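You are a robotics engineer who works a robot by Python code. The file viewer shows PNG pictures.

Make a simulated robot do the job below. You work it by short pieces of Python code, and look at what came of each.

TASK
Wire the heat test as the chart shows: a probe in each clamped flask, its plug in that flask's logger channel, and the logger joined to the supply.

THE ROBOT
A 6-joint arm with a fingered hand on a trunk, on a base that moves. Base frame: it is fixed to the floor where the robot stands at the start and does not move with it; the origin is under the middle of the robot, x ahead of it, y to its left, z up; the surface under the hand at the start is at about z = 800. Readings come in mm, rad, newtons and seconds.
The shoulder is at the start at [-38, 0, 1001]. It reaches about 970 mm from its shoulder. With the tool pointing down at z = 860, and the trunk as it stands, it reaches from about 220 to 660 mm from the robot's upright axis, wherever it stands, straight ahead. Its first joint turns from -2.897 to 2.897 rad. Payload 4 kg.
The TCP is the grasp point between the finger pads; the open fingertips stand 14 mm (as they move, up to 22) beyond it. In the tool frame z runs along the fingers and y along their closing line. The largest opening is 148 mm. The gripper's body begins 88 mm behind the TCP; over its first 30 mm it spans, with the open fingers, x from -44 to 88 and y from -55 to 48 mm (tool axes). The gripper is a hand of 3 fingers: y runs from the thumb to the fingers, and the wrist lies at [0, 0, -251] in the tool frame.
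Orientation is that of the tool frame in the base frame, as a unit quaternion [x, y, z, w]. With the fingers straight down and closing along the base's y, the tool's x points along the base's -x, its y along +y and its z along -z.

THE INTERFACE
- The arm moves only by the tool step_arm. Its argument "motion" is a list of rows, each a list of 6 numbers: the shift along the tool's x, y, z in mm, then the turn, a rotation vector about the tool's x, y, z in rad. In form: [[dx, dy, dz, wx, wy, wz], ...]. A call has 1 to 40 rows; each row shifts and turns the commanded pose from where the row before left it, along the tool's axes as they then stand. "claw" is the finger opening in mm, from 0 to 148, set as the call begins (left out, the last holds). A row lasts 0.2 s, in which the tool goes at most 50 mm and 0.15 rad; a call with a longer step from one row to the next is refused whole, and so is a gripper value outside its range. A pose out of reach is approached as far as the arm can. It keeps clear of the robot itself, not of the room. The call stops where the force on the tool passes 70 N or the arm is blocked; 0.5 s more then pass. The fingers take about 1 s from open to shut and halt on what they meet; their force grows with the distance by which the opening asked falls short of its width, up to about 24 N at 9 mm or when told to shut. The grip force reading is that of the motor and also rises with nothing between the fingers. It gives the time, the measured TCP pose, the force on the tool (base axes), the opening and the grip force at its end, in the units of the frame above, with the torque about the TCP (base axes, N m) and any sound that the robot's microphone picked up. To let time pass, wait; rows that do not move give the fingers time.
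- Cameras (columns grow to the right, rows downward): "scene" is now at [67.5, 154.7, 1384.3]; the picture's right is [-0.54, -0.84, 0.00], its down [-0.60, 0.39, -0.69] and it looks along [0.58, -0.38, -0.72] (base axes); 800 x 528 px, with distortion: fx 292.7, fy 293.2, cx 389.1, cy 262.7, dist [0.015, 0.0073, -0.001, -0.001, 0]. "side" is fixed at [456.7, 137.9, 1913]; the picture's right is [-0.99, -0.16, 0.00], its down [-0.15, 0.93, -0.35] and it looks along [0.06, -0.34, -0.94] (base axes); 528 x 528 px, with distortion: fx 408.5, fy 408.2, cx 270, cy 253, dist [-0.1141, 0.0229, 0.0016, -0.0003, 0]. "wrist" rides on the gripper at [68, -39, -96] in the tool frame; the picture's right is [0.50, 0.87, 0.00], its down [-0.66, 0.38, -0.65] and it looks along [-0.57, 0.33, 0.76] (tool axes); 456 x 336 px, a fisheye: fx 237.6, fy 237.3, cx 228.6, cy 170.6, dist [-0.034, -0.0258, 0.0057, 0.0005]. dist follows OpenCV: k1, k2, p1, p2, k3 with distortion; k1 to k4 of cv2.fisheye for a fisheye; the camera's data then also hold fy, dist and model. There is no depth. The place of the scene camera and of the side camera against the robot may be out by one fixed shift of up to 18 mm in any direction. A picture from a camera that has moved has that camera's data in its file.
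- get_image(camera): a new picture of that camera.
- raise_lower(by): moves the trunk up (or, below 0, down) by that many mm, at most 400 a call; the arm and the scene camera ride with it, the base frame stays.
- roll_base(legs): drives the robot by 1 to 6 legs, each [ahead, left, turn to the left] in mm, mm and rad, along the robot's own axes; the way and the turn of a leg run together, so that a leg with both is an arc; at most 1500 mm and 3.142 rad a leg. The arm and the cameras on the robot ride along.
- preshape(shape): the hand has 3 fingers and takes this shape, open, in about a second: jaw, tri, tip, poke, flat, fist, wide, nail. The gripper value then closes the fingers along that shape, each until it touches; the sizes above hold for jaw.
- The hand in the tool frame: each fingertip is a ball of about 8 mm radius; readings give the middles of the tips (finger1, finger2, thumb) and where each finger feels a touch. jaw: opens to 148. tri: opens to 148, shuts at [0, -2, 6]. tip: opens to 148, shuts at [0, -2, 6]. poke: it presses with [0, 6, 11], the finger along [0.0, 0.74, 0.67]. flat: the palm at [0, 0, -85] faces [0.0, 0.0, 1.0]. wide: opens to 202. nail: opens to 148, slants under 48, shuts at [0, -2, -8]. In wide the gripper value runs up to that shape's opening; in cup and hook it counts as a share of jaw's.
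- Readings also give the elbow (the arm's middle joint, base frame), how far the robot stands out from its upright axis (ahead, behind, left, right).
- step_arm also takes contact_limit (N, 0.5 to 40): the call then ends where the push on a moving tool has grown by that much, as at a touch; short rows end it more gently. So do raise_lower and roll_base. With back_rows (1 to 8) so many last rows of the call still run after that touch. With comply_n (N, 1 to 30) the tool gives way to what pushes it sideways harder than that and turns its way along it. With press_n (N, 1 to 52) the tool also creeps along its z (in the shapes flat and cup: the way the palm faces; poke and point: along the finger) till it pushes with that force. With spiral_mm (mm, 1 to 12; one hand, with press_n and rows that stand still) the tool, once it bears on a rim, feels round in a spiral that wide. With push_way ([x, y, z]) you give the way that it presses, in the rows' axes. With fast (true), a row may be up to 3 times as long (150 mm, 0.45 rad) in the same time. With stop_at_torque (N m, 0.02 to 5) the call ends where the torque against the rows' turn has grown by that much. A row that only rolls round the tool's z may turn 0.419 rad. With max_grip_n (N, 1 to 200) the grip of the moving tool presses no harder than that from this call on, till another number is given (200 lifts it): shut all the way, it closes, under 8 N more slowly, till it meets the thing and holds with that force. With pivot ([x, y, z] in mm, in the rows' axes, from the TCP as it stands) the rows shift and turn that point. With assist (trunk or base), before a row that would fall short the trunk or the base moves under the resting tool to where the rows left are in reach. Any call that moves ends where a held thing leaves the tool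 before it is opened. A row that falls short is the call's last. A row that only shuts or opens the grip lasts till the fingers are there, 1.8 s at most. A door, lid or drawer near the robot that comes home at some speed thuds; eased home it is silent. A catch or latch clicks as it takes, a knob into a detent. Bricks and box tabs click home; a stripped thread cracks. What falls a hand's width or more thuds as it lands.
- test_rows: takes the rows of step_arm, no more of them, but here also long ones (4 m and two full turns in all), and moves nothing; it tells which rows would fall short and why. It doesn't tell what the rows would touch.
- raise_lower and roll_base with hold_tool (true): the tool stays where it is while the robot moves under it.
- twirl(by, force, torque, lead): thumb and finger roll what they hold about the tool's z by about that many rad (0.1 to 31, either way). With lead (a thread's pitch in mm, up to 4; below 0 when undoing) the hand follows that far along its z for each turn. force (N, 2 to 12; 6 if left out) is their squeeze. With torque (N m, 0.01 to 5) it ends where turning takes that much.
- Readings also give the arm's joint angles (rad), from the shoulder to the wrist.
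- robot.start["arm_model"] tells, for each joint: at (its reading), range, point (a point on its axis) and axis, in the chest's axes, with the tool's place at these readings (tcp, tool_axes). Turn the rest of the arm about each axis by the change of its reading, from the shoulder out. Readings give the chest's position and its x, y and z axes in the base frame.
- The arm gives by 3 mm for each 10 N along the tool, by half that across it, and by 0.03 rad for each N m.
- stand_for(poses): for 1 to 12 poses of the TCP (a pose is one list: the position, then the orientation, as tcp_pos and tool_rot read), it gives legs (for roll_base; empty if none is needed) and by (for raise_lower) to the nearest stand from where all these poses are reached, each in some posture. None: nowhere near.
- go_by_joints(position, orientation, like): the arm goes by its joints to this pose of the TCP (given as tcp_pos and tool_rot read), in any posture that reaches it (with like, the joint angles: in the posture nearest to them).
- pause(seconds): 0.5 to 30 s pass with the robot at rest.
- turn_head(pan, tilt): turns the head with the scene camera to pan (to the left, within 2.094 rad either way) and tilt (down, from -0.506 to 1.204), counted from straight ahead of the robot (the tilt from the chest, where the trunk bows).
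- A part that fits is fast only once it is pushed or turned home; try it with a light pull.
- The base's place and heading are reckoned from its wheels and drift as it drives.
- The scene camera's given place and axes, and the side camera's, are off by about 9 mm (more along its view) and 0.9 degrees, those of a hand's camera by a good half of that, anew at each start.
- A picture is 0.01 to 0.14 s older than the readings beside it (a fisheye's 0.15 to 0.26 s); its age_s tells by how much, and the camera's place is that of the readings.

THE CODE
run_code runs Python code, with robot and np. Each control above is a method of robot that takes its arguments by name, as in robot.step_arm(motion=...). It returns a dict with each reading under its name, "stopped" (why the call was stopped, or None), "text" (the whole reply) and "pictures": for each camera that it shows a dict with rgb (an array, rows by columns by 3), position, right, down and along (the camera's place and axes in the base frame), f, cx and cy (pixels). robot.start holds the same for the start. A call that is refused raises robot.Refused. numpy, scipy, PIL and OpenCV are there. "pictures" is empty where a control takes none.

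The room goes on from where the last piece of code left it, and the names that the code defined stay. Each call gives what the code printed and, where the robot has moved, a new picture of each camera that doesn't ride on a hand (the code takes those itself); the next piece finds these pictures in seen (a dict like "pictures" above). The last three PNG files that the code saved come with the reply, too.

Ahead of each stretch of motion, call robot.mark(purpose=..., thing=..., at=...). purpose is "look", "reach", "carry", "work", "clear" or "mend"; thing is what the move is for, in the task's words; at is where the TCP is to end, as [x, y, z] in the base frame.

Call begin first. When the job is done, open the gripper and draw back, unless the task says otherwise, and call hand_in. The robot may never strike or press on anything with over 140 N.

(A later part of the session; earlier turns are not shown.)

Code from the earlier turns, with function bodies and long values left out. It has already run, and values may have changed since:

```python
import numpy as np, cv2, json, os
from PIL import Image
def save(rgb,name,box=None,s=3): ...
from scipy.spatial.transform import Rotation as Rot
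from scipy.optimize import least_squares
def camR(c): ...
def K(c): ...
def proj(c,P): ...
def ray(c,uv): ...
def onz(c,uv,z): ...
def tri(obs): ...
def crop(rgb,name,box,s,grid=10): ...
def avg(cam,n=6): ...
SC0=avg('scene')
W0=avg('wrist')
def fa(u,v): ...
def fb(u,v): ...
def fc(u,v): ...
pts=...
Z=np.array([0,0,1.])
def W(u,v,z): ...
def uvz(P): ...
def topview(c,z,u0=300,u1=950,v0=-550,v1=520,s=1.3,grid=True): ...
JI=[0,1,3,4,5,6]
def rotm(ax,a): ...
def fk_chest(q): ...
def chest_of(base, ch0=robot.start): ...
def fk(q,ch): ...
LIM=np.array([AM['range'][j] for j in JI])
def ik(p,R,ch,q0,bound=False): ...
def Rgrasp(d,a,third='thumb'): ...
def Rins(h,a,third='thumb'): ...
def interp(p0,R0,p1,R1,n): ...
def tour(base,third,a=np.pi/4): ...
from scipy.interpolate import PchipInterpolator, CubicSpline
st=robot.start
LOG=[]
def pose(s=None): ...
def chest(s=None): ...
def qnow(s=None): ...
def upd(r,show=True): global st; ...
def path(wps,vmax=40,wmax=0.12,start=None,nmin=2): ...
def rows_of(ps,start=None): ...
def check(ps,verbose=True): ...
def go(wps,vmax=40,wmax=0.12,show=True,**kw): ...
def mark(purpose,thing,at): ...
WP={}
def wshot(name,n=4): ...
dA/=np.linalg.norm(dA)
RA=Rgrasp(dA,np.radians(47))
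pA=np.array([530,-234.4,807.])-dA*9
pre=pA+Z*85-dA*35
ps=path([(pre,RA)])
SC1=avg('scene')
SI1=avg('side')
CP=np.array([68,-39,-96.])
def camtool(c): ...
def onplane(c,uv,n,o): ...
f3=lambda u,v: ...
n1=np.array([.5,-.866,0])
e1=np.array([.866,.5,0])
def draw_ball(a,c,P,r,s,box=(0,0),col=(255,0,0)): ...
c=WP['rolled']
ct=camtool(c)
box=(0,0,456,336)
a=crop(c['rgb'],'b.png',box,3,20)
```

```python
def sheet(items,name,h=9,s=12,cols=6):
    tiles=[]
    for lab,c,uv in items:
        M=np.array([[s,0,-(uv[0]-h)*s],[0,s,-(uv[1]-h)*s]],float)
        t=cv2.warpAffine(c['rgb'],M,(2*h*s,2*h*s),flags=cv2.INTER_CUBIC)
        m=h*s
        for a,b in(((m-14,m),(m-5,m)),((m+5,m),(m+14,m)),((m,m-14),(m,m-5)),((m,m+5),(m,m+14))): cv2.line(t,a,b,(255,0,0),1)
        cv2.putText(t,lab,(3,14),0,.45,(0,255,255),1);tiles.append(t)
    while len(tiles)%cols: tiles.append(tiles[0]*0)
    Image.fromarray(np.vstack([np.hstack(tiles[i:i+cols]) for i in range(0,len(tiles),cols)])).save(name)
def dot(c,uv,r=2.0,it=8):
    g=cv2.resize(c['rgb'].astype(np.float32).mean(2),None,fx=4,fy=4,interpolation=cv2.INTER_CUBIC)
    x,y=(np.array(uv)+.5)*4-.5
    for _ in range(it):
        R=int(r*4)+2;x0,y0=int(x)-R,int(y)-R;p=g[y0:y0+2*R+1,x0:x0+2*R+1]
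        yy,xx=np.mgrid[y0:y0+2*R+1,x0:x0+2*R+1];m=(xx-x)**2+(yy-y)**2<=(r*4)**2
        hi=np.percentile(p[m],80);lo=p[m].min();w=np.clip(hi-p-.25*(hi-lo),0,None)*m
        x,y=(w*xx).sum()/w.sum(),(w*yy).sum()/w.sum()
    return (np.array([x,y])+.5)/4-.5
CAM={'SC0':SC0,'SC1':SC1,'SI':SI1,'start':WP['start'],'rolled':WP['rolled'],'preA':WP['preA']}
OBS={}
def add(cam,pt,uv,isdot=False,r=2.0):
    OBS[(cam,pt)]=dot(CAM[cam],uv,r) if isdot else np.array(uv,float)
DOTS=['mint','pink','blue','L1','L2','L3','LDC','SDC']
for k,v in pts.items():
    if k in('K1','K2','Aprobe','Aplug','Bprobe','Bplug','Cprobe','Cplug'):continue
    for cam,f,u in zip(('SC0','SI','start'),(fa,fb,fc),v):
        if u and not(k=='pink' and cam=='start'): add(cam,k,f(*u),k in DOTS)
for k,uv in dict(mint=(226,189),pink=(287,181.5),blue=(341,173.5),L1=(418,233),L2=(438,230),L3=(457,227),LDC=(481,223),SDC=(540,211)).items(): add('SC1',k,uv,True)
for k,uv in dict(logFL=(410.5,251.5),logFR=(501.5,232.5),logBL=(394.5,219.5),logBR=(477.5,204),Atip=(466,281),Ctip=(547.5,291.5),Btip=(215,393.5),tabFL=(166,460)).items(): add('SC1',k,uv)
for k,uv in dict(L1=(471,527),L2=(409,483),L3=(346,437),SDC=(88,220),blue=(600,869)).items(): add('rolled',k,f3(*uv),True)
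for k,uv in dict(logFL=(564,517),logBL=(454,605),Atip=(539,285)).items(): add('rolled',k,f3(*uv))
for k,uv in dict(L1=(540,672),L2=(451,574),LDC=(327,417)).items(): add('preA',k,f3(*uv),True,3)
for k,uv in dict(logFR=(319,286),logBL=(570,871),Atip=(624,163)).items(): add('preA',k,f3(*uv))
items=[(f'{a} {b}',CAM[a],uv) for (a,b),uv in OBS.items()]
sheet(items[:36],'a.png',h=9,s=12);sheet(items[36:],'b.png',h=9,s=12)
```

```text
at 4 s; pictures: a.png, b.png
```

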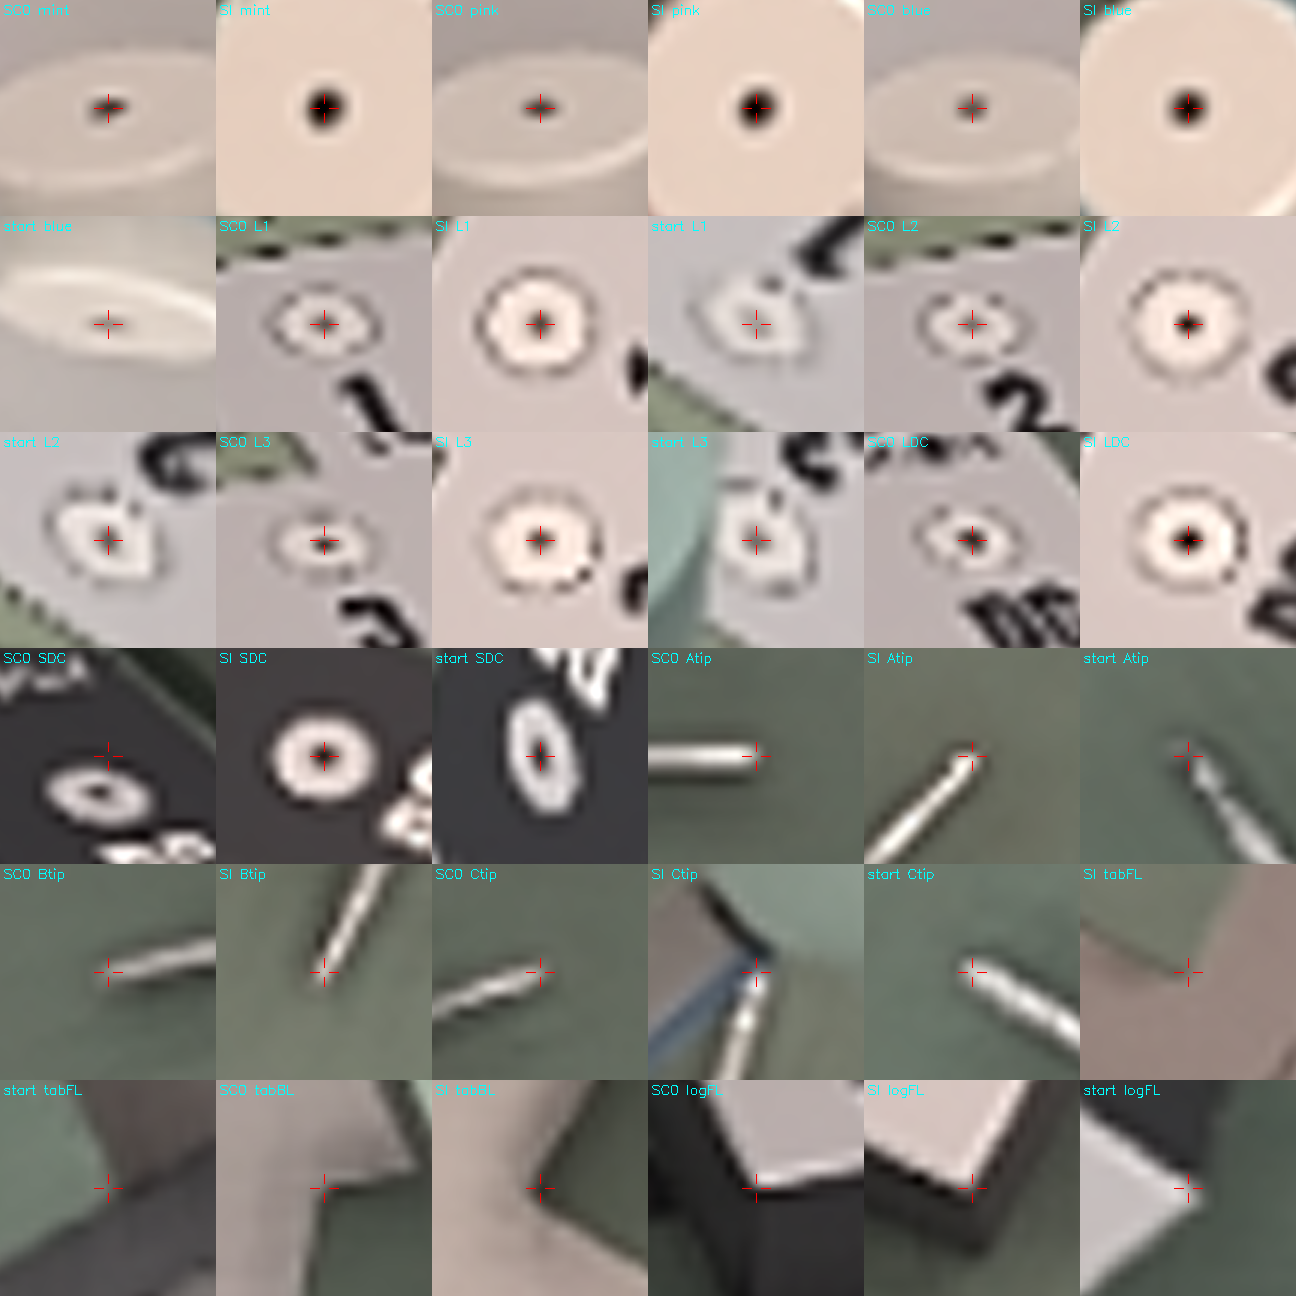

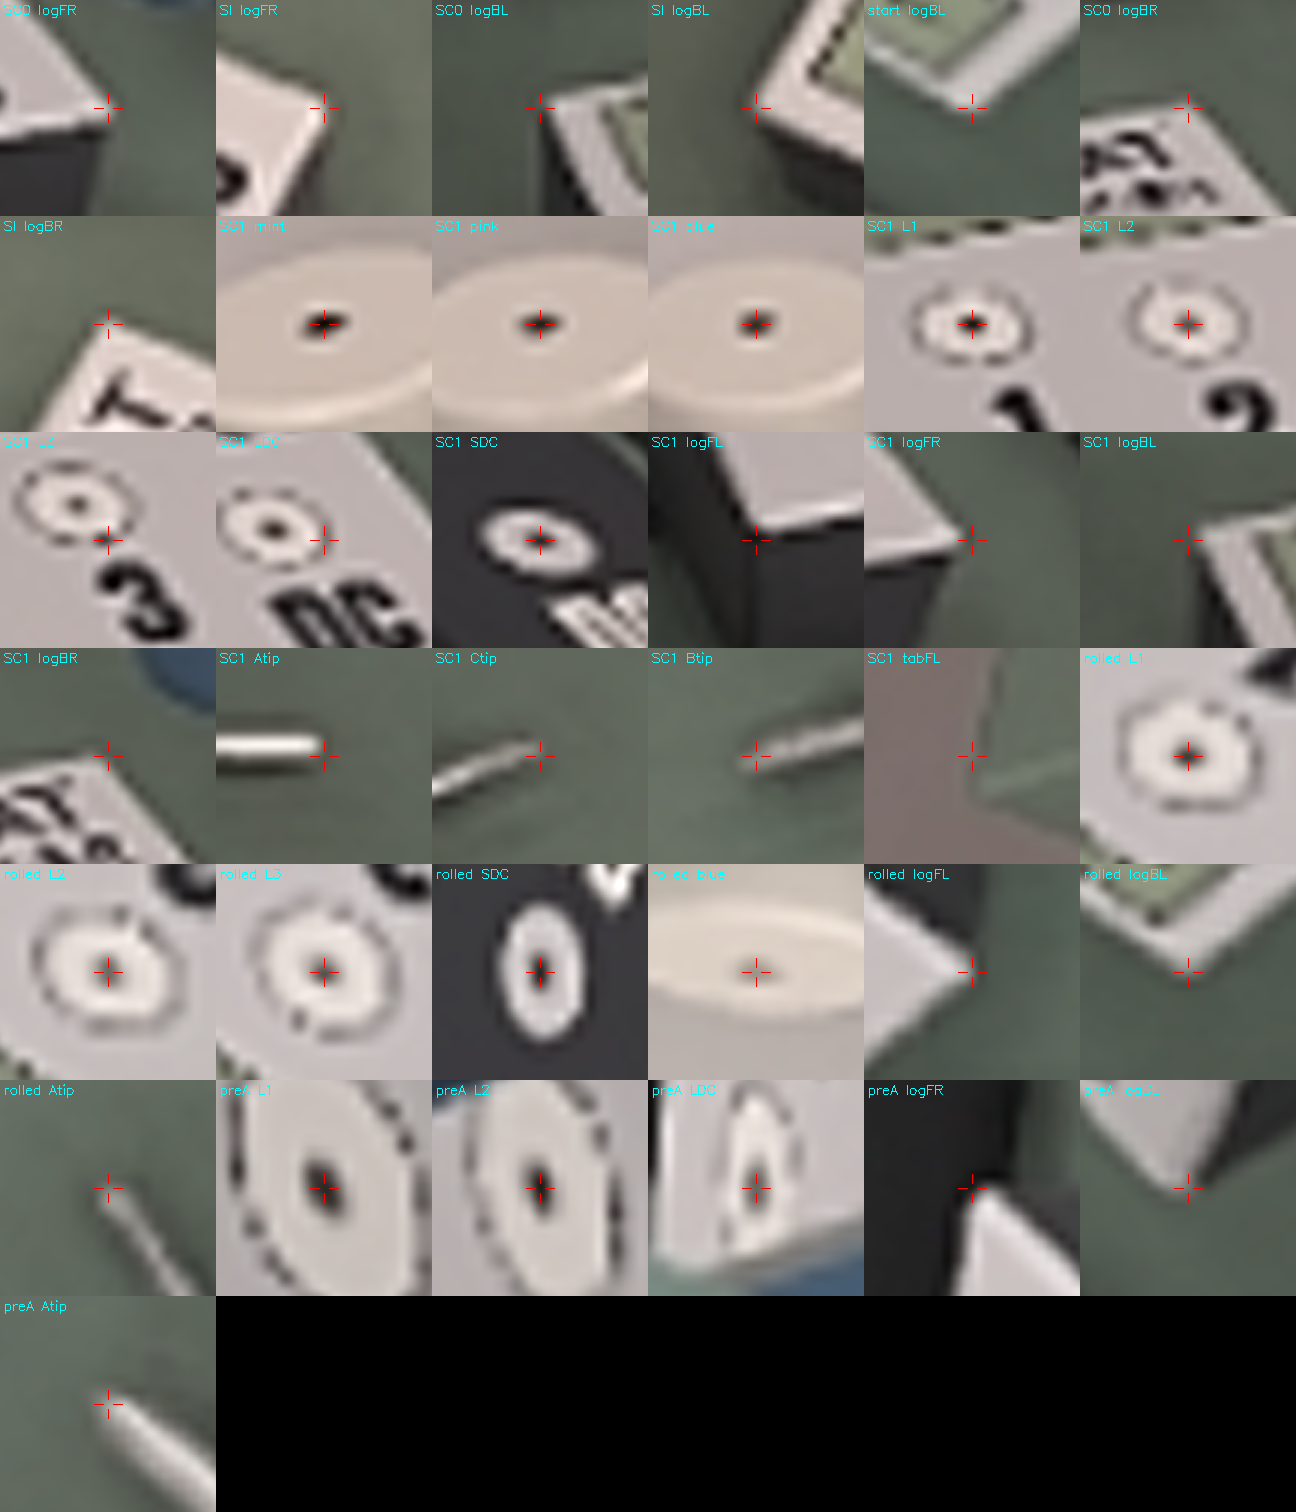

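```python
def nudge(cam,pt,dx,dy,isdot=False):
    uv=OBS[(cam,pt)]+np.array([dx,dy])/12; OBS[(cam,pt)]=dot(CAM[cam],uv,1.6) if isdot else uv
nudge('SC0','SDC',-9,37,True);nudge('SC1','L3',-31,-36,True);nudge('SC1','LDC',-51,-11,True)
nudge('SC0','logFR',6,8);nudge('SC0','tabBL',-2,3);nudge('start','logFL',12,6);nudge('start','logBL',0,6);nudge('SI','logFR',4,-4)
nudge('SC1','logFL',-2,-6);nudge('SC1','logFR',-6,0);nudge('SC1','logBL',5,-4);nudge('SC1','logBR',-4,-2);nudge('SC1','Atip',-4,-12);nudge('SC1','Ctip',-2,-8);nudge('SC1','Btip',-10,10)
OBS.pop(('SC1','tabFL'));OBS.pop(('start','tabFL'));OBS.pop(('SI','tabFL'))
nudge('preA','logFR',4,-8);nudge('preA','logBL',-8,12);nudge('rolled','Atip',0,4)
RC0=np.mean([camR(camtool(c)) for c in WP.values()],0);u_,_,vt=np.linalg.svd(RC0);RC0=u_@vt
def toolpose(c):
    p,R=c['tool'];R2=camR(c).T@RC0
    R=Rot.from_matrix([R,R2]).mean().as_matrix()
    return (p+c['position']-R@CP)/2,R
def mk(c,pos,Rc):
    d=dict(c);d['position']=pos;d['right'],d['down'],d['along']=Rc;return d
rv=lambda v:Rot.from_rotvec(v).as_matrix()
CAL=dict(w=np.zeros(6),sc=np.zeros(6),si=np.zeros(6))
def wtool(c,cal=None):
    w=(cal or CAL)['w'];return mk(c,CP+w[:3],RC0@rv(w[3:]/300).T)
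def fixcam(c,cal=None,n=np.zeros(6)):
    cal=cal or CAL
    if c['model']=='fisheye':
        p,R=c.get('tp') or toolpose(c);p=p+n[:3];R=rv(n[3:]/300)@R;w=cal['w']
        return mk(c,p+R@(CP+w[:3]),RC0@rv(w[3:]/300).T@R.T)
    w=cal['sc'] if c['rgb'].shape[1]==800 else cal['si']
    return mk(c,c['position']+w[:3]+n[:3],rv(w[3:]/300)@camR(c)@rv(n[3:]/300).T)
TIPOBS=[('preA',2,(182.5,132),1.5),('preA',0,(283.7,136.5),1.5),('preA',1,(234.5,195),1.5),
        ('rolled',2,f3(282,278),1.5),('rolled',0,f3(1129,285),1.5),('rolled',1,f3(703,730),1.5)]
JOBS=[(f3(286,487),f3(1114,497)),(f3(494,411),f3(941,390)),(f3(200,483),f3(1224,494)),(f3(244,310),f3(1166,321))]
PTS={};NOISE={}
def ba(verbose=True):
    global CAL
    names=sorted({b for a,b in OBS if sum(1 for x,y in OBS if y==b)>1});cams=list(CAM)
    for c in CAM.values():
        if c['model']=='fisheye': c['tp']=toolpose(c)
    P0=[PTS[n] if n in PTS else tri([(fixcam(CAM[a]),uv) for (a,b),uv in OBS.items() if b==n])[0] for n in names]
    x0=np.r_[CAL['w'],CAL['sc'],CAL['si'],np.zeros(3),np.concatenate([NOISE.get(c,np.zeros(6)) for c in cams]),np.ravel(P0)]
    bycam={a:[(names.index(b),uv) for (aa,b),uv in OBS.items() if aa==a and b in names] for a in cams}
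    def unpack(x): return dict(w=x[:6],sc=x[6:12],si=x[12:18]),x[18:21],x[21:21+6*len(cams)].reshape(-1,6),x[21+6*len(cams):].reshape(-1,3)
    def f(x,det=False):
        cal,b,N,P=unpack(x);r=[];D={}
        for i,a in enumerate(cams):
            if not bycam[a]: continue
            c=fixcam(CAM[a],cal,N[i]);Q=P[[j for j,_ in bycam[a]]]
            if a in('SC0','start'): Q=Q@rotm(Z,b[2]/1000).T+[b[0],b[1],0]
            e=proj(c,Q)-np.array([u for _,u in bycam[a]]);sg=np.array([.3 if names[j] in DOTS else .6 for j,_ in bycam[a]])
            r.append((e/sg[:,None]).ravel());D[a]={names[j]:ee.round(1).tolist() for (j,_),ee in zip(bycam[a],e)}
        r+=[cal['w']/[3,3,3,2,2,2],cal['sc']/[12,12,12,3,3,3],cal['si']/[12,12,12,3,3,3],b/[4,4,5],(N/[.7,.7,.7,.5,.5,.5]).ravel()]
        for g,sg in((['L1','L2','L3','LDC'],.2),(['mint','pink','blue'],.3),(['Atip','Btip','Ctip'],.7),(['logFL','logFR','logBL','logBR'],.5)):
            z=P[[names.index(n) for n in g],2];r.append((z-z.mean())/sg)
        ct=wtool(CAM['preA'],cal)
        te=[(proj(ct,CAM[a]['tips'][i])[0]-uv)/sg for a,i,uv,sg in TIPOBS];r+=te
        je=[]
        for a,bb in JOBS:
            A=onplane(ct,a,[1,0,0],10);B=onplane(ct,bb,n1,10);je.append(np.array([-A[1]-B@e1,A[2]-B[2]]))
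        r+=[j/1.5 for j in je]
        if det: return D,te,je
        return np.concatenate(r)
    s=least_squares(f,x0,loss='soft_l1',f_scale=2)
    cal,b,N,P=unpack(s.x);CAL=cal
    for n,p in zip(names,P):PTS[n]=p
    for c,n in zip(cams,N):NOISE[c]=n
    cov=np.linalg.inv(s.jac.T@s.jac);sd=np.sqrt(np.diag(cov))
    if verbose:
        print('cost',s.cost,cal,'sd w',sd[:6],'base',b)
        D,te,je=f(s.x,True)
        if verbose>1:
            for a in D:print(a,NOISE[a],D[a])
            print(np.array(te)*1.5,np.array(je))
        for n,e in zip(names,unpack(sd)[3]):
            if n in DOTS or verbose>1: print(n,PTS[n],uvz(PTS[n]),'sd',e)
ba(2)
```

```text
cost 23.65932219993121 {'w': array([-3.9 , -1.62,  3.01,  0.62,  0.54, -1.21]), 'sc': array([  2.5 , -11.16, -16.32,  -0.47,   0.29,  -1.23]), 'si': array([ -2.7 , -15.7 , -18.93,   1.5 ,  -0.99,  -1.73])} sd w [0.61 0.56 0.73 0.78 0.85 0.91] base [0.76 0.25 0.39]
SC0 [-0.08  0.1   0.07  0.1   0.01 -0.06] {'mint': [-0.0, 0.0], 'pink': [-0.0, -0.1], 'blue': [-0.0, 0.0], 'L1': [-0.0, -0.0], 'L2': [0.1, 0.1], 'L3': [0.0, 0.3], 'LDC': [-0.0, 0.0], 'SDC': [0.0, 0.1], 'Atip': [-0.3, -0.3], 'Btip': [-0.2, 0.3], 'Ctip': [-0.2, -0.4], 'tabBL': [0.2, -0.1], 'logFL': [-0.1, -0.1], 'logFR': [0.3, -0.2], 'logBL': [0.2, -0.5], 'logBR': [0.3, -0.0]}
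SC1 [ 0.09 -0.14 -0.11 -0.09 -0.04  0.05] {'mint': [-0.1, -0.0], 'pink': [-0.0, 0.1], 'blue': [0.1, -0.0], 'L1': [0.1, 0.2], 'L2': [0.1, -0.1], 'L3': [-0.0, -0.0], 'LDC': [0.0, -0.0], 'SDC': [0.0, 0.0], 'logFL': [0.5, -0.3], 'logFR': [-0.1, 0.1], 'logBL': [0.2, -0.3], 'logBR': [-0.4, 0.4], 'Atip': [-0.5, 0.0], 'Ctip': [-0.2, -0.3], 'Btip': [0.3, -0.2]}
SI [-0.01 -0.04 -0.05  0.04  0.02 -0.05] {'mint': [0.1, -0.1], 'pink': [0.0, -0.0], 'blue': [-0.0, 0.1], 'L1': [-0.0, -0.0], 'L2': [0.0, -0.0], 'L3': [-0.1, 0.0], 'LDC': [0.0, -0.0], 'SDC': [-0.0, 0.1], 'Atip': [0.1, -0.3], 'Btip': [-0.1, 0.1], 'Ctip': [0.3, 0.1], 'tabBL': [-0.0, 0.2], 'logFL': [-0.3, 0.1], 'logFR': [0.2, 0.0], 'logBL': [-0.3, 0.1], 'logBR': [-0.1, -0.3]}
start [ 0.06 -0.11  0.   -0.03 -0.04  0.04] {'blue': [-0.0, -0.0], 'L1': [-0.1, -0.1], 'L2': [0.1, 0.1], 'L3': [0.0, 0.0], 'SDC': [0.1, 0.1], 'Atip': [-0.5, -0.4], 'Ctip': [0.1, -0.4], 'logFL': [0.1, 0.2], 'logBL': [0.2, 0.2]}
rolled [-0.19  0.19  0.31 -0.02 -0.03  0.03] {'L1': [0.1, 0.1], 'L2': [0.0, 0.0], 'L3': [-0.1, 0.0], 'SDC': [-0.2, -0.1], 'blue': [-0.0, -0.0], 'logFL': [0.2, -0.2], 'logBL': [0.3, 0.2], 'Atip': [0.3, 0.0]}
preA [ 0.13 -0.   -0.21  0.16  0.01  0.01] {'L1': [-0.1, 0.1], 'L2': [-0.0, 0.0], 'LDC': [0.1, -0.0], 'logFR': [0.2, 0.2], 'logBL': [0.1, -0.3], 'Atip': [0.0, -0.1]}
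[[ 0.45  0.3 ]
 [ 0.68 -2.5 ]
 [-1.25 -0.96]
 [-0.67  1.51]
 [-0.03  1.51]
 [-0.98 -1.82]] [[ 2.31 -0.43]
 [-3.47 -3.62]
 [-0.64  1.27]
 [-0.01  0.32]]
Atip [ 474.44 -311.92  807.78] [ 546.01 -155.75  807.78] sd [1.03 1.15 1.43]
Btip [523.91 268.89 807.84] [419.51 413.27 807.84] sd [2.81 2.4  1.69]
Ctip [ 341.18 -454.45  807.69] [ 461.48 -331.62  807.69] sd [1.33 1.87 1.68]
L1 [ 642.77 -285.14  854.19] [698.63 -79.85 854.19] sd [1.26 1.11 1.15]
L2 [ 626.36 -337.52  854.17] [ 698.63 -134.74  854.17] sd [1.21 1.22 1.15]
L3 [ 610.52 -390.07  854.21] [ 699.23 -189.63  854.21] sd [1.28 1.31 1.16]
LDC [ 589.31 -456.59  854.21] [ 698.9  -259.45  854.21] sd [1.28 1.69 1.15]
SDC [ 529.98 -646.54  854.74] [ 699.09 -458.44  854.74] sd [1.81 2.55 1.91]
blue [ 736.26 -126.36 1035.35] [ 740.35   99.62 1035.35] sd [1.93 1.33 1.36]
logBL [ 730.96 -271.44  852.2 ] [778.68 -40.41 852.2 ] sd [2.03 1.41 1.39]
logBR [ 654.36 -517.49  852.32] [ 779.18 -298.11  852.32] sd [2.05 2.45 1.45]
logFL [ 599.29 -231.05  852.23] [640.96 -41.25 852.23] sd [1.57 1.22 1.41]
logFR [ 522.76 -477.11  852.32] [ 641.53 -298.93  852.32] sd [1.35 2.14 1.39]
mint [ 808.12  102.78 1035.28] [ 740.4   339.76 1035.28] sd [2.72 1.99 1.44]
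pink [ 772.17  -11.89 1035.3 ] [ 740.38  219.59 1035.3 ] sd [2.33 1.63 1.42]
tabBL [1027.19  179.22  800.17] [926.58 478.22 800.17] sd [5.47 3.14 4.7 ]
at 4 s; pictures: none, as the robot has not moved
```

```python
c=WP['preA']
crop(c['rgb'],'a.png',(200,25,330,130),10)
cc=fixcam(c,None,NOISE['preA'])
Image.fromarray(topview(cc,807.8,490,620,-180,0,7)).save('b.png')
ct=wtool(c)
for nm,uv in [('PIP',(286,487)),('DIP',(494,411))]: print(nm,onplane(ct,f3(*uv),[1,0,0],10))
for nm,uv in [('PIP',(1114,497)),('DIP',(941,390))]:
    P=onplane(ct,f3(*uv),n1,10);print(nm,P@e1,P[2])
for nm,uv in [('PIPedge',(1186,497)),('DIPedge',(990,372)),('base',(1120,925))]:
    P=onplane(ct,f3(*uv),n1,10);print(nm,P@e1,P[2])
```

```text
PIP [ 10.   -56.02 -43.64]
DIP [ 10.   -38.25 -16.96]
PIP 53.70863317481143 -43.208582420627
DIP 41.72170301585646 -13.338511442929473
PIPedge 60.98682373722342 -47.462511272471446
DIPedge 49.072785806971005 -14.011707765072074
base 39.442084266702935 -84.5717601632006
at 4 s; pictures: a.png, b.png
```

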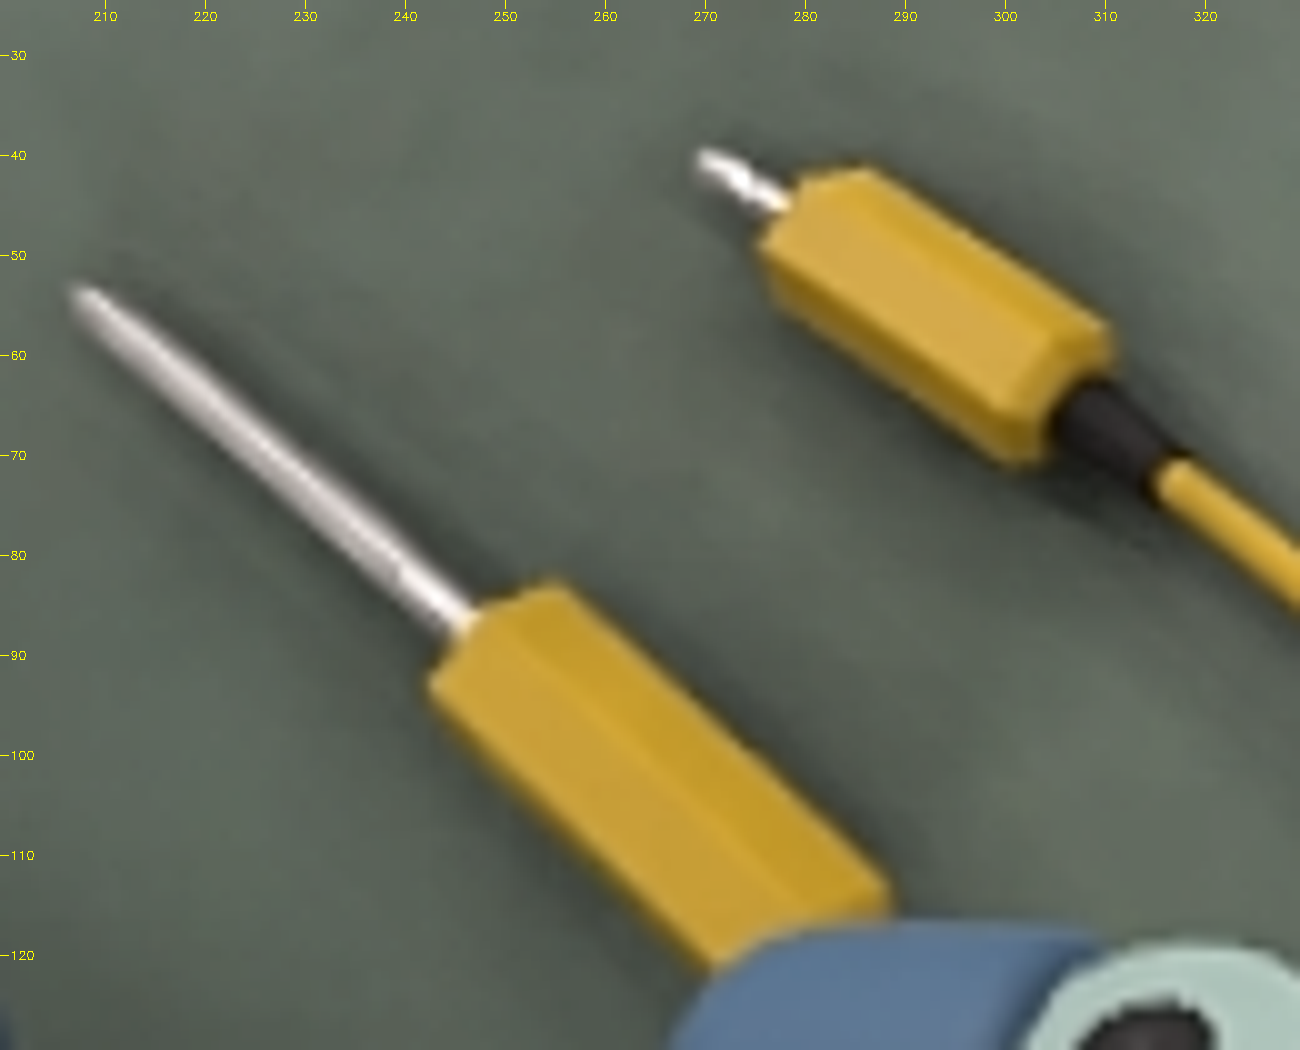

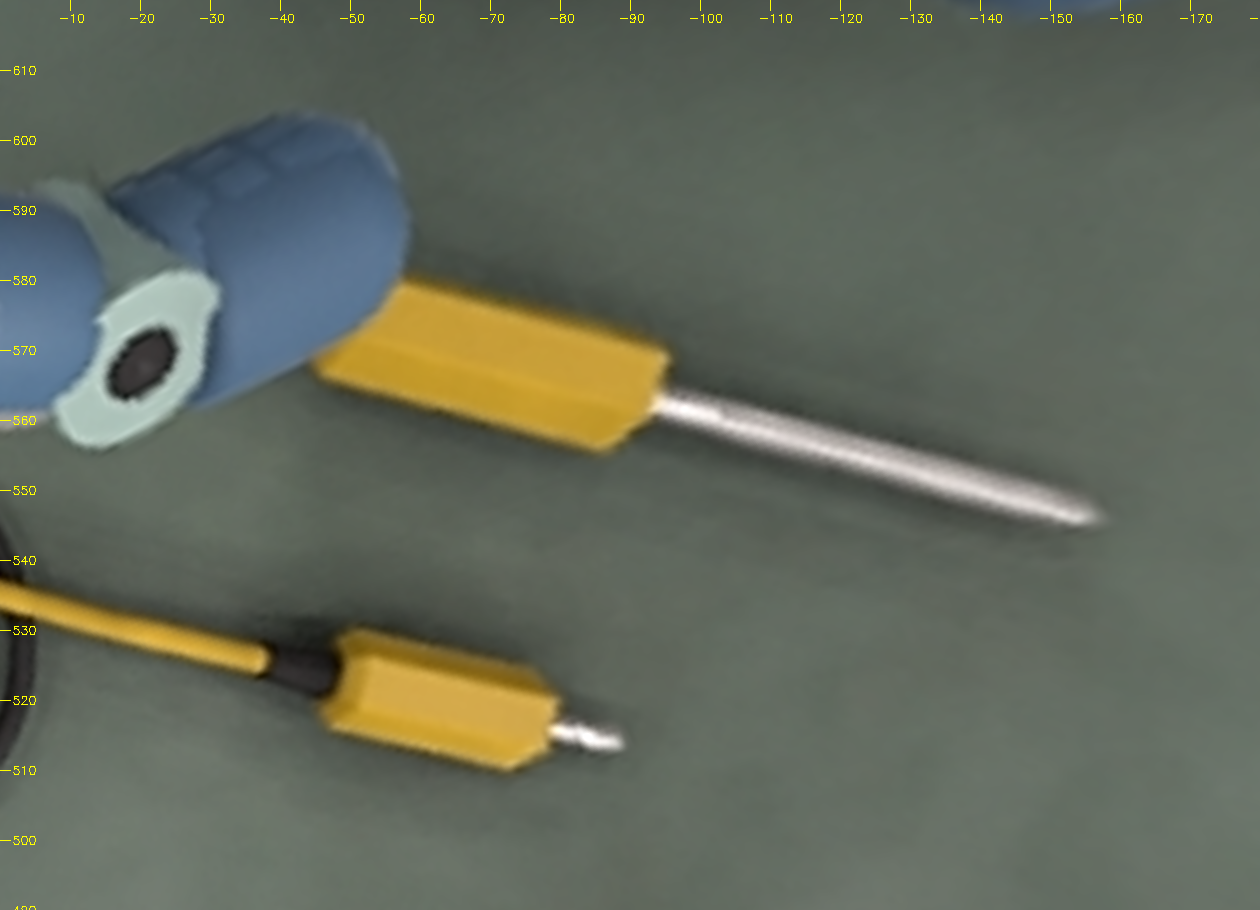

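```python
from scipy.spatial import ConvexHull
from scipy.ndimage import map_coordinates, gaussian_filter
MOD={'probe':dict(R=9.,L=46.,l=65.,rho=2.5,ch=2.),'plug':dict(R=8.,L=30.,l=12.,rho=1.75,ch=2.),'dc':dict(R=8.,L=30.,l=12.,rho=2.5,ch=2.)}
def frame(d,up):
    d=np.array(d,float);d/=np.linalg.norm(d);s=np.cross(up,d);s/=np.linalg.norm(s);return np.array([d,s,np.cross(d,s)]).T
def verts(m):
    t=np.arange(6)*np.pi/3;ring=lambda x,r:np.c_[np.full(6,x),r*np.cos(t),r*np.sin(t)]
    return np.vstack([ring(0,m['R']),ring(-m['L']+m['ch'],m['R']),ring(-m['L'],m['R']-m['ch'])])
def chans(c):
    f=c['rgb'].astype(np.float32);yel=(f[...,0]+f[...,1])/2-f[...,2]
    lin=f.mean(2);fing=((f[...,2]-f[...,0])>14)|((f[...,1]-f[...,0]>12)&(lin>135))
    return yel,lin,cv2.dilate(fing.astype(np.uint8),np.ones((3,3)))>0
def samp(a,P): return map_coordinates(a,[P[...,1],P[...,0]],order=1,mode='nearest')
def measure(c,o,F,m,rng,dark=False):
    yel,lin,fing=chans(c);Vw=verts(m)@F.T+o;uv=proj(c,Vw);h=ConvexHull(uv).vertices;cen=uv.mean(0);out=[]
    img=-lin if dark else yel;ts=np.arange(-rng,rng+.01,.25)
    for i,j in zip(h,np.roll(h,-1)):
        Ln=np.linalg.norm(uv[j]-uv[i])
        if Ln<2.5:continue
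        e=(uv[j]-uv[i])/Ln;n=np.array([e[1],-e[0]]);n*=np.sign(n@(uv[i]-cen));k=max(1,int(Ln/2.5))
        for s in (np.arange(k)+.5)/k:
            p=proj(c,Vw[i]*(1-s)+Vw[j]*s)[0];Q=p+np.outer(ts,n)
            if not(2<p[0]<yel.shape[1]-3 and 2<p[1]<yel.shape[0]-3):continue
            g=samp(img,Q-n*.6)-samp(img,Q+n*.6);b=np.argmax(g)
            if g[b]<(8 if dark else 18) or b in(0,len(ts)-1):continue
            w=np.clip(g-.6*g[b],0,None)*(np.abs(ts-ts[b])<1.3);q=p+n*(w@ts)/w.sum()
            if c['model']=='fisheye' and samp(fing.astype(np.float32),(q+n*1.)[None])[0]>.3:continue
            out.append(('b',i,j,s,n,q,.4))
    a0,a1=proj(c,[o,o+F[:,0]*m['l']]);e=(a1-a0)/np.linalg.norm(a1-a0);n=np.array([e[1],-e[0]]);Lp=np.linalg.norm(a1-a0)
    wpx=m['rho']*c['f']/np.linalg.norm(o-c['position'])
    if c.get('pin',True):
      for s in np.linspace(.35 if m['l']<30 else .12,.88,max(2,int(Lp/4))):
        p=proj(c,o+F[:,0]*m['l']*s)[0];Q=p+np.outer(ts,n)
        if not(2<p[0]<yel.shape[1]-3 and 2<p[1]<yel.shape[0]-3) or samp(fing.astype(np.float32),Q).max()>.3:continue
        w_=max(wpx,.7);g=np.abs(samp(lin,Q-n*(w_-.6))-samp(lin,Q-n*(w_+.7)))+np.abs(samp(lin,Q+n*(w_-.6))-samp(lin,Q+n*(w_+.7)))
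        b=np.argmax(g)
        if g[b]<25 or b in(0,len(ts)-1):continue
        w=np.clip(g-.7*g[b],0,None)*(np.abs(ts-ts[b])<1.3)
        out.append(('p',0,0,s,n,p+n*(w@ts)/w.sum(),.5))
    return out
def fitobj(cams,o,F,kind,prior=None,free=(),rngs=(5,3,2,1.5),tips=(),verbose=True):
    m=dict(MOD[kind]);o=np.array(o,float);dark=kind=='dc'
    for rng in rngs:
        ms=[measure(c,o,F,m,rng,dark) for c in cams]
        def un(x):
            mm=dict(m)
            for k,v in zip(free,x[6:]):mm[k]=m[k]+v
            return o+x[:3],F@rv(x[3:6]/50),mm
        def f(x):
            oo,FF,mm=un(x);Vw=verts(mm)@FF.T+oo;r=[]
            for c,M in zip(cams,ms):
                if not M:continue
                P=np.array([Vw[i]*(1-s)+Vw[j]*s if t=='b' else oo+FF[:,0]*mm['l']*s for t,i,j,s,n,q,sg in M])
                r.append(((proj(c,P)-np.array([a[5] for a in M]))*np.array([a[4] for a in M])).sum(1)/np.array([a[6] for a in M])*c.get('wt',1))
            for c,uv,sg in tips:r.append((proj(c,oo+FF[:,0]*mm['l'])[0]-uv)/sg)
            if prior:r.append(np.array(prior(oo,FF,mm)))
            r.append(x*.02);return np.concatenate(r)
        s=least_squares(f,np.zeros(6+len(free)),loss='soft_l1',f_scale=1.5);o,F,m=un(s.x)
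    if verbose:print(kind,'n',[len(M) for M in ms],'rms %.2f'%np.sqrt(np.mean(s.fun**2)),'o',o,'d',np.round(F[:,0]*100,1),'up',F[:,2],{k:round(m[k],2) for k in free})
    return o,F,m
def overlay(c,objs,name,s=8,pad=18,extra=()):
    allp=np.vstack([proj(c,np.vstack([verts(m)@F.T+o,o+F[:,0]*m['l']])) for o,F,m in objs]+[proj(c,e) for e in extra])
    box=(max(0,int(allp[:,0].min())-pad),max(0,int(allp[:,1].min())-pad),min(c['rgb'].shape[1],int(allp[:,0].max())+pad),min(c['rgb'].shape[0],int(allp[:,1].max())+pad))
    s=min(s,1300/(box[2]-box[0]),1100/(box[3]-box[1]));s=int(s)
    a=crop(c['rgb'],name,box,s);T=lambda P:((proj(c,P)-box[:2]+.5)*s).round().astype(np.int32)
    for o,F,m in objs:
        uv=T(verts(m)@F.T+o);cv2.polylines(a,[uv[ConvexHull(uv).vertices]],True,(255,0,0),1)
        ax=T(o+np.outer(np.linspace(0,m['l'],8),F[:,0]));cv2.polylines(a,[ax],False,(255,0,0),1);cv2.circle(a,tuple(int(x) for x in ax[-1]),3,(0,255,255),1)
    for e in extra:
        for p in T(e):cv2.drawMarker(a,tuple(int(x) for x in p),(0,255,0),0,12,1)
    Image.fromarray(a).save(name);return a
ZT=800.
def ontable(o,F,m): return [(o[2]-ZT-m['R']*.866)/.1,F[2,0]/.005,F[2,1]/.01]
cams=[fixcam(WP['preA'],None,NOISE['preA']),fixcam(WP['rolled'],None,NOISE['rolled'])]
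oA=fitobj(cams,W(562.5,-92,807.8),frame(W(-.255,-.967,0),Z),'probe',ontable,('R','L','l'),tips=[(cams[0],(206.6,53.2),.4)])
oAp=fitobj(cams,W(516,-77,807),frame(W(-.2,-.98,0),Z),'plug',ontable,('R','L','l'),tips=[(cams[0],(269.2,40.0),.4)])
overlay(cams[0],[oA,oAp],'a.png')
```

```text
probe n [54, 26] rms 0.57 o [ 511.46 -253.65  807.39] d [-52.5 -85.1  -0. ] up [ 0. -0.  1.] {'R': np.float64(8.52), 'L': np.float64(43.35), 'l': np.float64(71.23)}
plug n [34, 15] rms 0.42 o [ 470.77 -226.86  806.34] d [-50.3 -86.4  -0.1] up [-0. -0.  1.] {'R': np.float64(7.3), 'L': np.float64(28.72), 'l': np.float64(14.78)}
at 4 s; pictures: a.png
```

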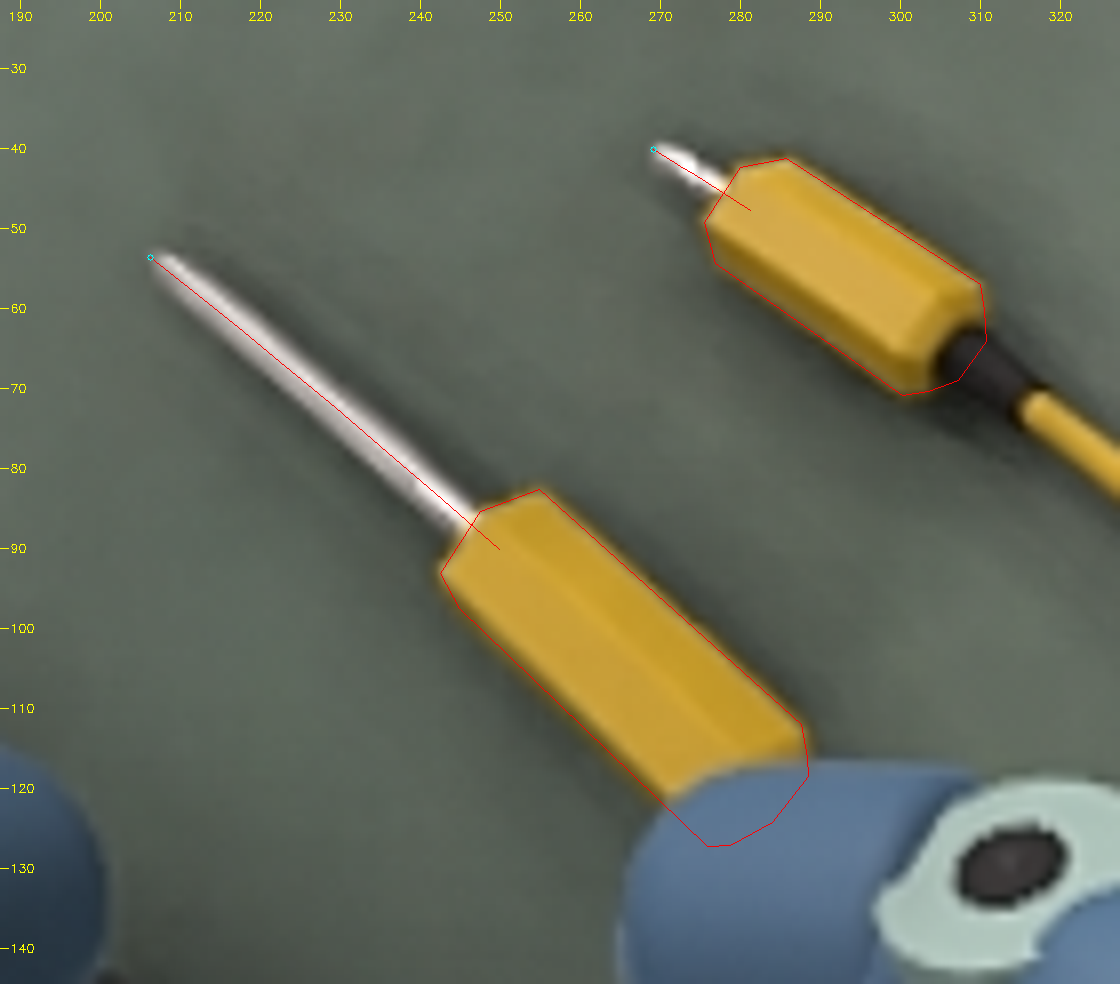

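```python
MOD['probe'].update(R=8.8,L=44.5,l=70.5);MOD['plug'].update(R=7.5,L=29.5,l=14.3)
def chans(c):
    f=c['rgb'].astype(np.float32);lin=f.mean(2);yel=((f[...,0]+f[...,1])/2-f[...,2]);yel=yel*170/(lin+40)
    fing=((f[...,2]-f[...,0])>14)|((f[...,1]-f[...,0]>12)&(lin>135))
    return yel,lin,cv2.dilate(fing.astype(np.uint8),np.ones((3,3)))>0
oA=fitobj(cams,oA[0],oA[1],'probe',ontable,('R',),tips=[(cams[0],(206.6,53.2),.4)])
oAp=fitobj(cams,oAp[0],oAp[1],'plug',ontable,('R',),tips=[(cams[0],(269.2,40.0),.4)])
def go(wps,vmax=40,wmax=0.12,show=True,start=None,nmin=2,**kw):
    ps=path(wps,vmax,wmax,start,nmin);r=upd(robot.step_arm(motion=rows_of(ps,start),**kw),False)
    if show: brief()
    p,R=pose();print('  off',p-wps[-1][0],np.degrees(Rot.from_matrix(R@wps[-1][1].T).as_rotvec()))
    return r
def brief():
    skip=('elbow','trunk','robot x','stands','chest','head','shape','joints allow','tool_rot')
    print(' | '.join(l for l in st['text'].split('\n') if not l.startswith(skip)))
def grasp_pose(ob,back,a,ych=9.6,h=8.5):
    o,F,m=ob;d=F[:,0].copy();d[2]=0;d/=np.linalg.norm(d);R=Rgrasp(d,np.radians(a))
    ch=o-d*back;ch[2]=ZT+h
    return ch-R@np.array([0,ych,6.5]),R
gp,gR=grasp_pose(oA,30,45)
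print(gp)
s0=toolpose(WP['preA']);s0=(s0[0]+NOISE['preA'][:3],s0[1])
mark('reach','probe for the mint flask',gp)
go([(gp+Z*40-dA*8,gR),(gp+Z*15,gR)],vmax=25,start=s0,claw=36)
c=wshot('hovA');cc=fixcam(c)
o2=fitobj([cc],oA[0],oA[1],'probe',ontable)
overlay(cc,[o2],'a.png',pad=70)
print(grasp_pose(o2,30,45)[0]-toolpose(c)[0])
```

```text
probe n [55, 26] rms 0.83 o [ 511.34 -253.47  808.03] d [-52.6 -85.   -0. ] up [-0.  0.  1.] {'R': np.float64(9.27)}
plug n [34, 15] rms 0.84 o [ 470.42 -227.01  806.87] d [-50.9 -86.1  -0.1] up [-0. -0.  1.] {'R': np.float64(7.94)}
[ 525.97 -229.82  819.88]
time_s: 5.6 | tcp_pos: [524.6, -227.3, 836.6] | force: [-0.3, 0.3, -0.1] | torque: [0.0, 0.05, 0.04] | finger_gap: 34.7 | gripper_force: 0.1 | fingertips: [[22.1, 12.8, 6.0], [-21.6, 12.7, 6.0], [0.2, -25.9, 6.0]] | joint angles: [0.077, 0.586, 0.0, 1.607, -0.707, 1.271, -0.696]
  off [-1.37  2.52  1.72] [-0.24  0.4   0.08]
probe n [67] rms 1.39 o [ 510.7  -253.38  807.66] d [-56.3 -82.6  -0.1] up [ 0.01 -0.01  1.  ] {}
[  0.88  -2.94 -16.74]
at 6 s; pictures: scene, side, a.png
```

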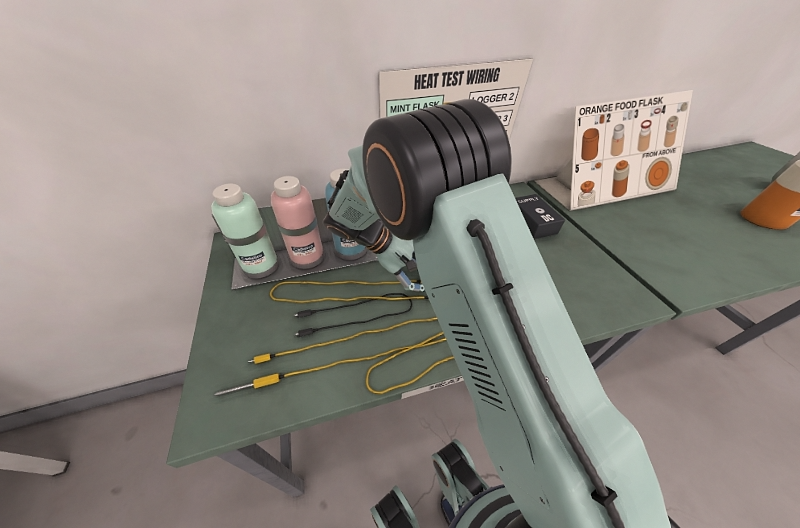

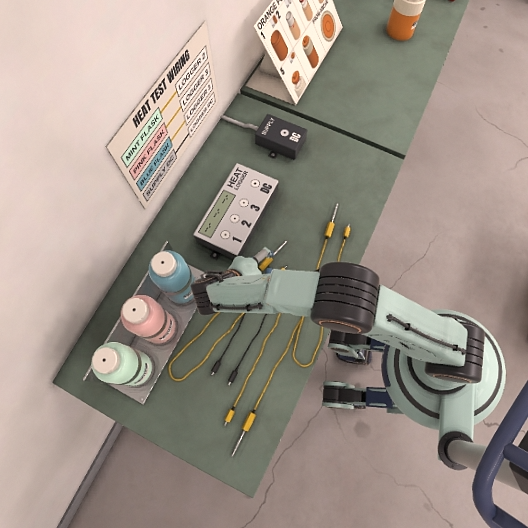

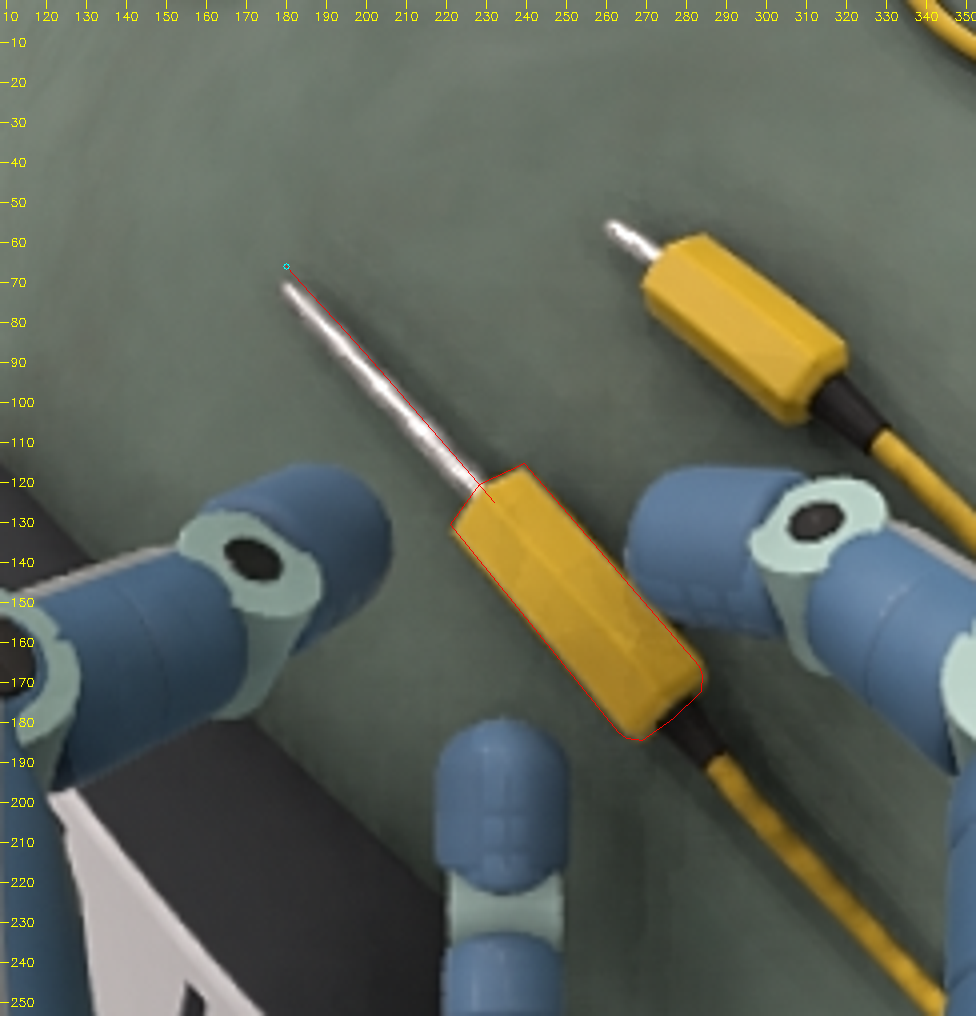

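```python
MOD['probe'].update(R=9.,L=45.,l=70.);MOD['plug'].update(R=7.6,L=30.,l=14.)
def chans(c):
    f=c['rgb'].astype(np.float32);lin=f.mean(2);yel=((f[...,0]+f[...,1])/2-f[...,2]);yel=yel*260/(lin+130)
    fing=((f[...,2]-f[...,0])>14)|((f[...,1]-f[...,0]>12)&(lin>135))
    return yel,lin,cv2.dilate(fing.astype(np.uint8),np.ones((3,3)))>0
_measure=measure
def measure(c,o,F,m,rng,dark=False):
    out=_measure({**c,'pin':False},o,F,m,rng,dark)
    if not c.get('pin',True):return out
    yel,lin,fing=chans(c);ts=np.arange(-rng-1,rng+1.01,.25)
    a0,a1=proj(c,[o,o+F[:,0]*m['l']]);e=(a1-a0)/np.linalg.norm(a1-a0);n=np.array([e[1],-e[0]]);Lp=np.linalg.norm(a1-a0)
    for s in np.linspace(.45 if m['l']<30 else .15,.85,max(2,int(Lp/4))):
        P=o+F[:,0]*m['l']*s;p=proj(c,P)[0];Q=p+np.outer(ts,n);w_=max(.8,m['rho']*c['f']/np.linalg.norm(P-c['position']))
        if not(2<p[0]<yel.shape[1]-3 and 2<p[1]<yel.shape[0]-3) or samp(fing.astype(np.float32),Q).max()>.3:continue
        inn=np.mean([samp(lin,Q+n*k*w_) for k in(-.8,-.4,0,.4,.8)],0);g=inn-(samp(lin,Q-n*(w_+1.2))+samp(lin,Q+n*(w_+1.2)))/2
        g=g*c.get('pinsign',1);b=np.argmax(g)
        if g[b]<15 or b in(0,len(ts)-1):continue
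        w=np.clip(g-.7*g[b],0,None)*(np.abs(ts-ts[b])<1.5)
        out.append(('p',0,0,s,n,p+n*(w@ts)/w.sum(),.6))
    return out
o2=fitobj([cc],oA[0],oA[1],'probe',ontable,('R',))
o2p=fitobj([cc],oAp[0],oAp[1],'plug',ontable,('R',))
overlay(cc,[o2,o2p],'a.png')
s0=toolpose(WP['hovA']);gp,gR=grasp_pose(o2,30,45);print(gp-s0[0],np.degrees(Rot.from_matrix(gR@s0[1].T).as_rotvec()))
def fkpose(s=None): return fk(qnow(s),chest(s))[:2]
print(s0[0],pose()[0],fkpose()[0])
```

```text
probe n [76] rms 0.75 o [ 511.45 -253.48  807.87] d [-53.4 -84.5   0.1] up [-0.  0.  1.] {'R': np.float64(9.15)}
plug n [54] rms 0.81 o [ 470.76 -226.96  806.46] d [-50.8 -86.1  -0.2] up [-0. -0.  1.] {'R': np.float64(7.49)}
[  0.8   -2.5  -16.74] [ 0.19 -0.34 -0.56]
[ 525.5  -227.47  836.63] [ 524.6 -227.3  836.6] [ 525.25 -227.18  837.61]
at 6 s; pictures: a.png
```

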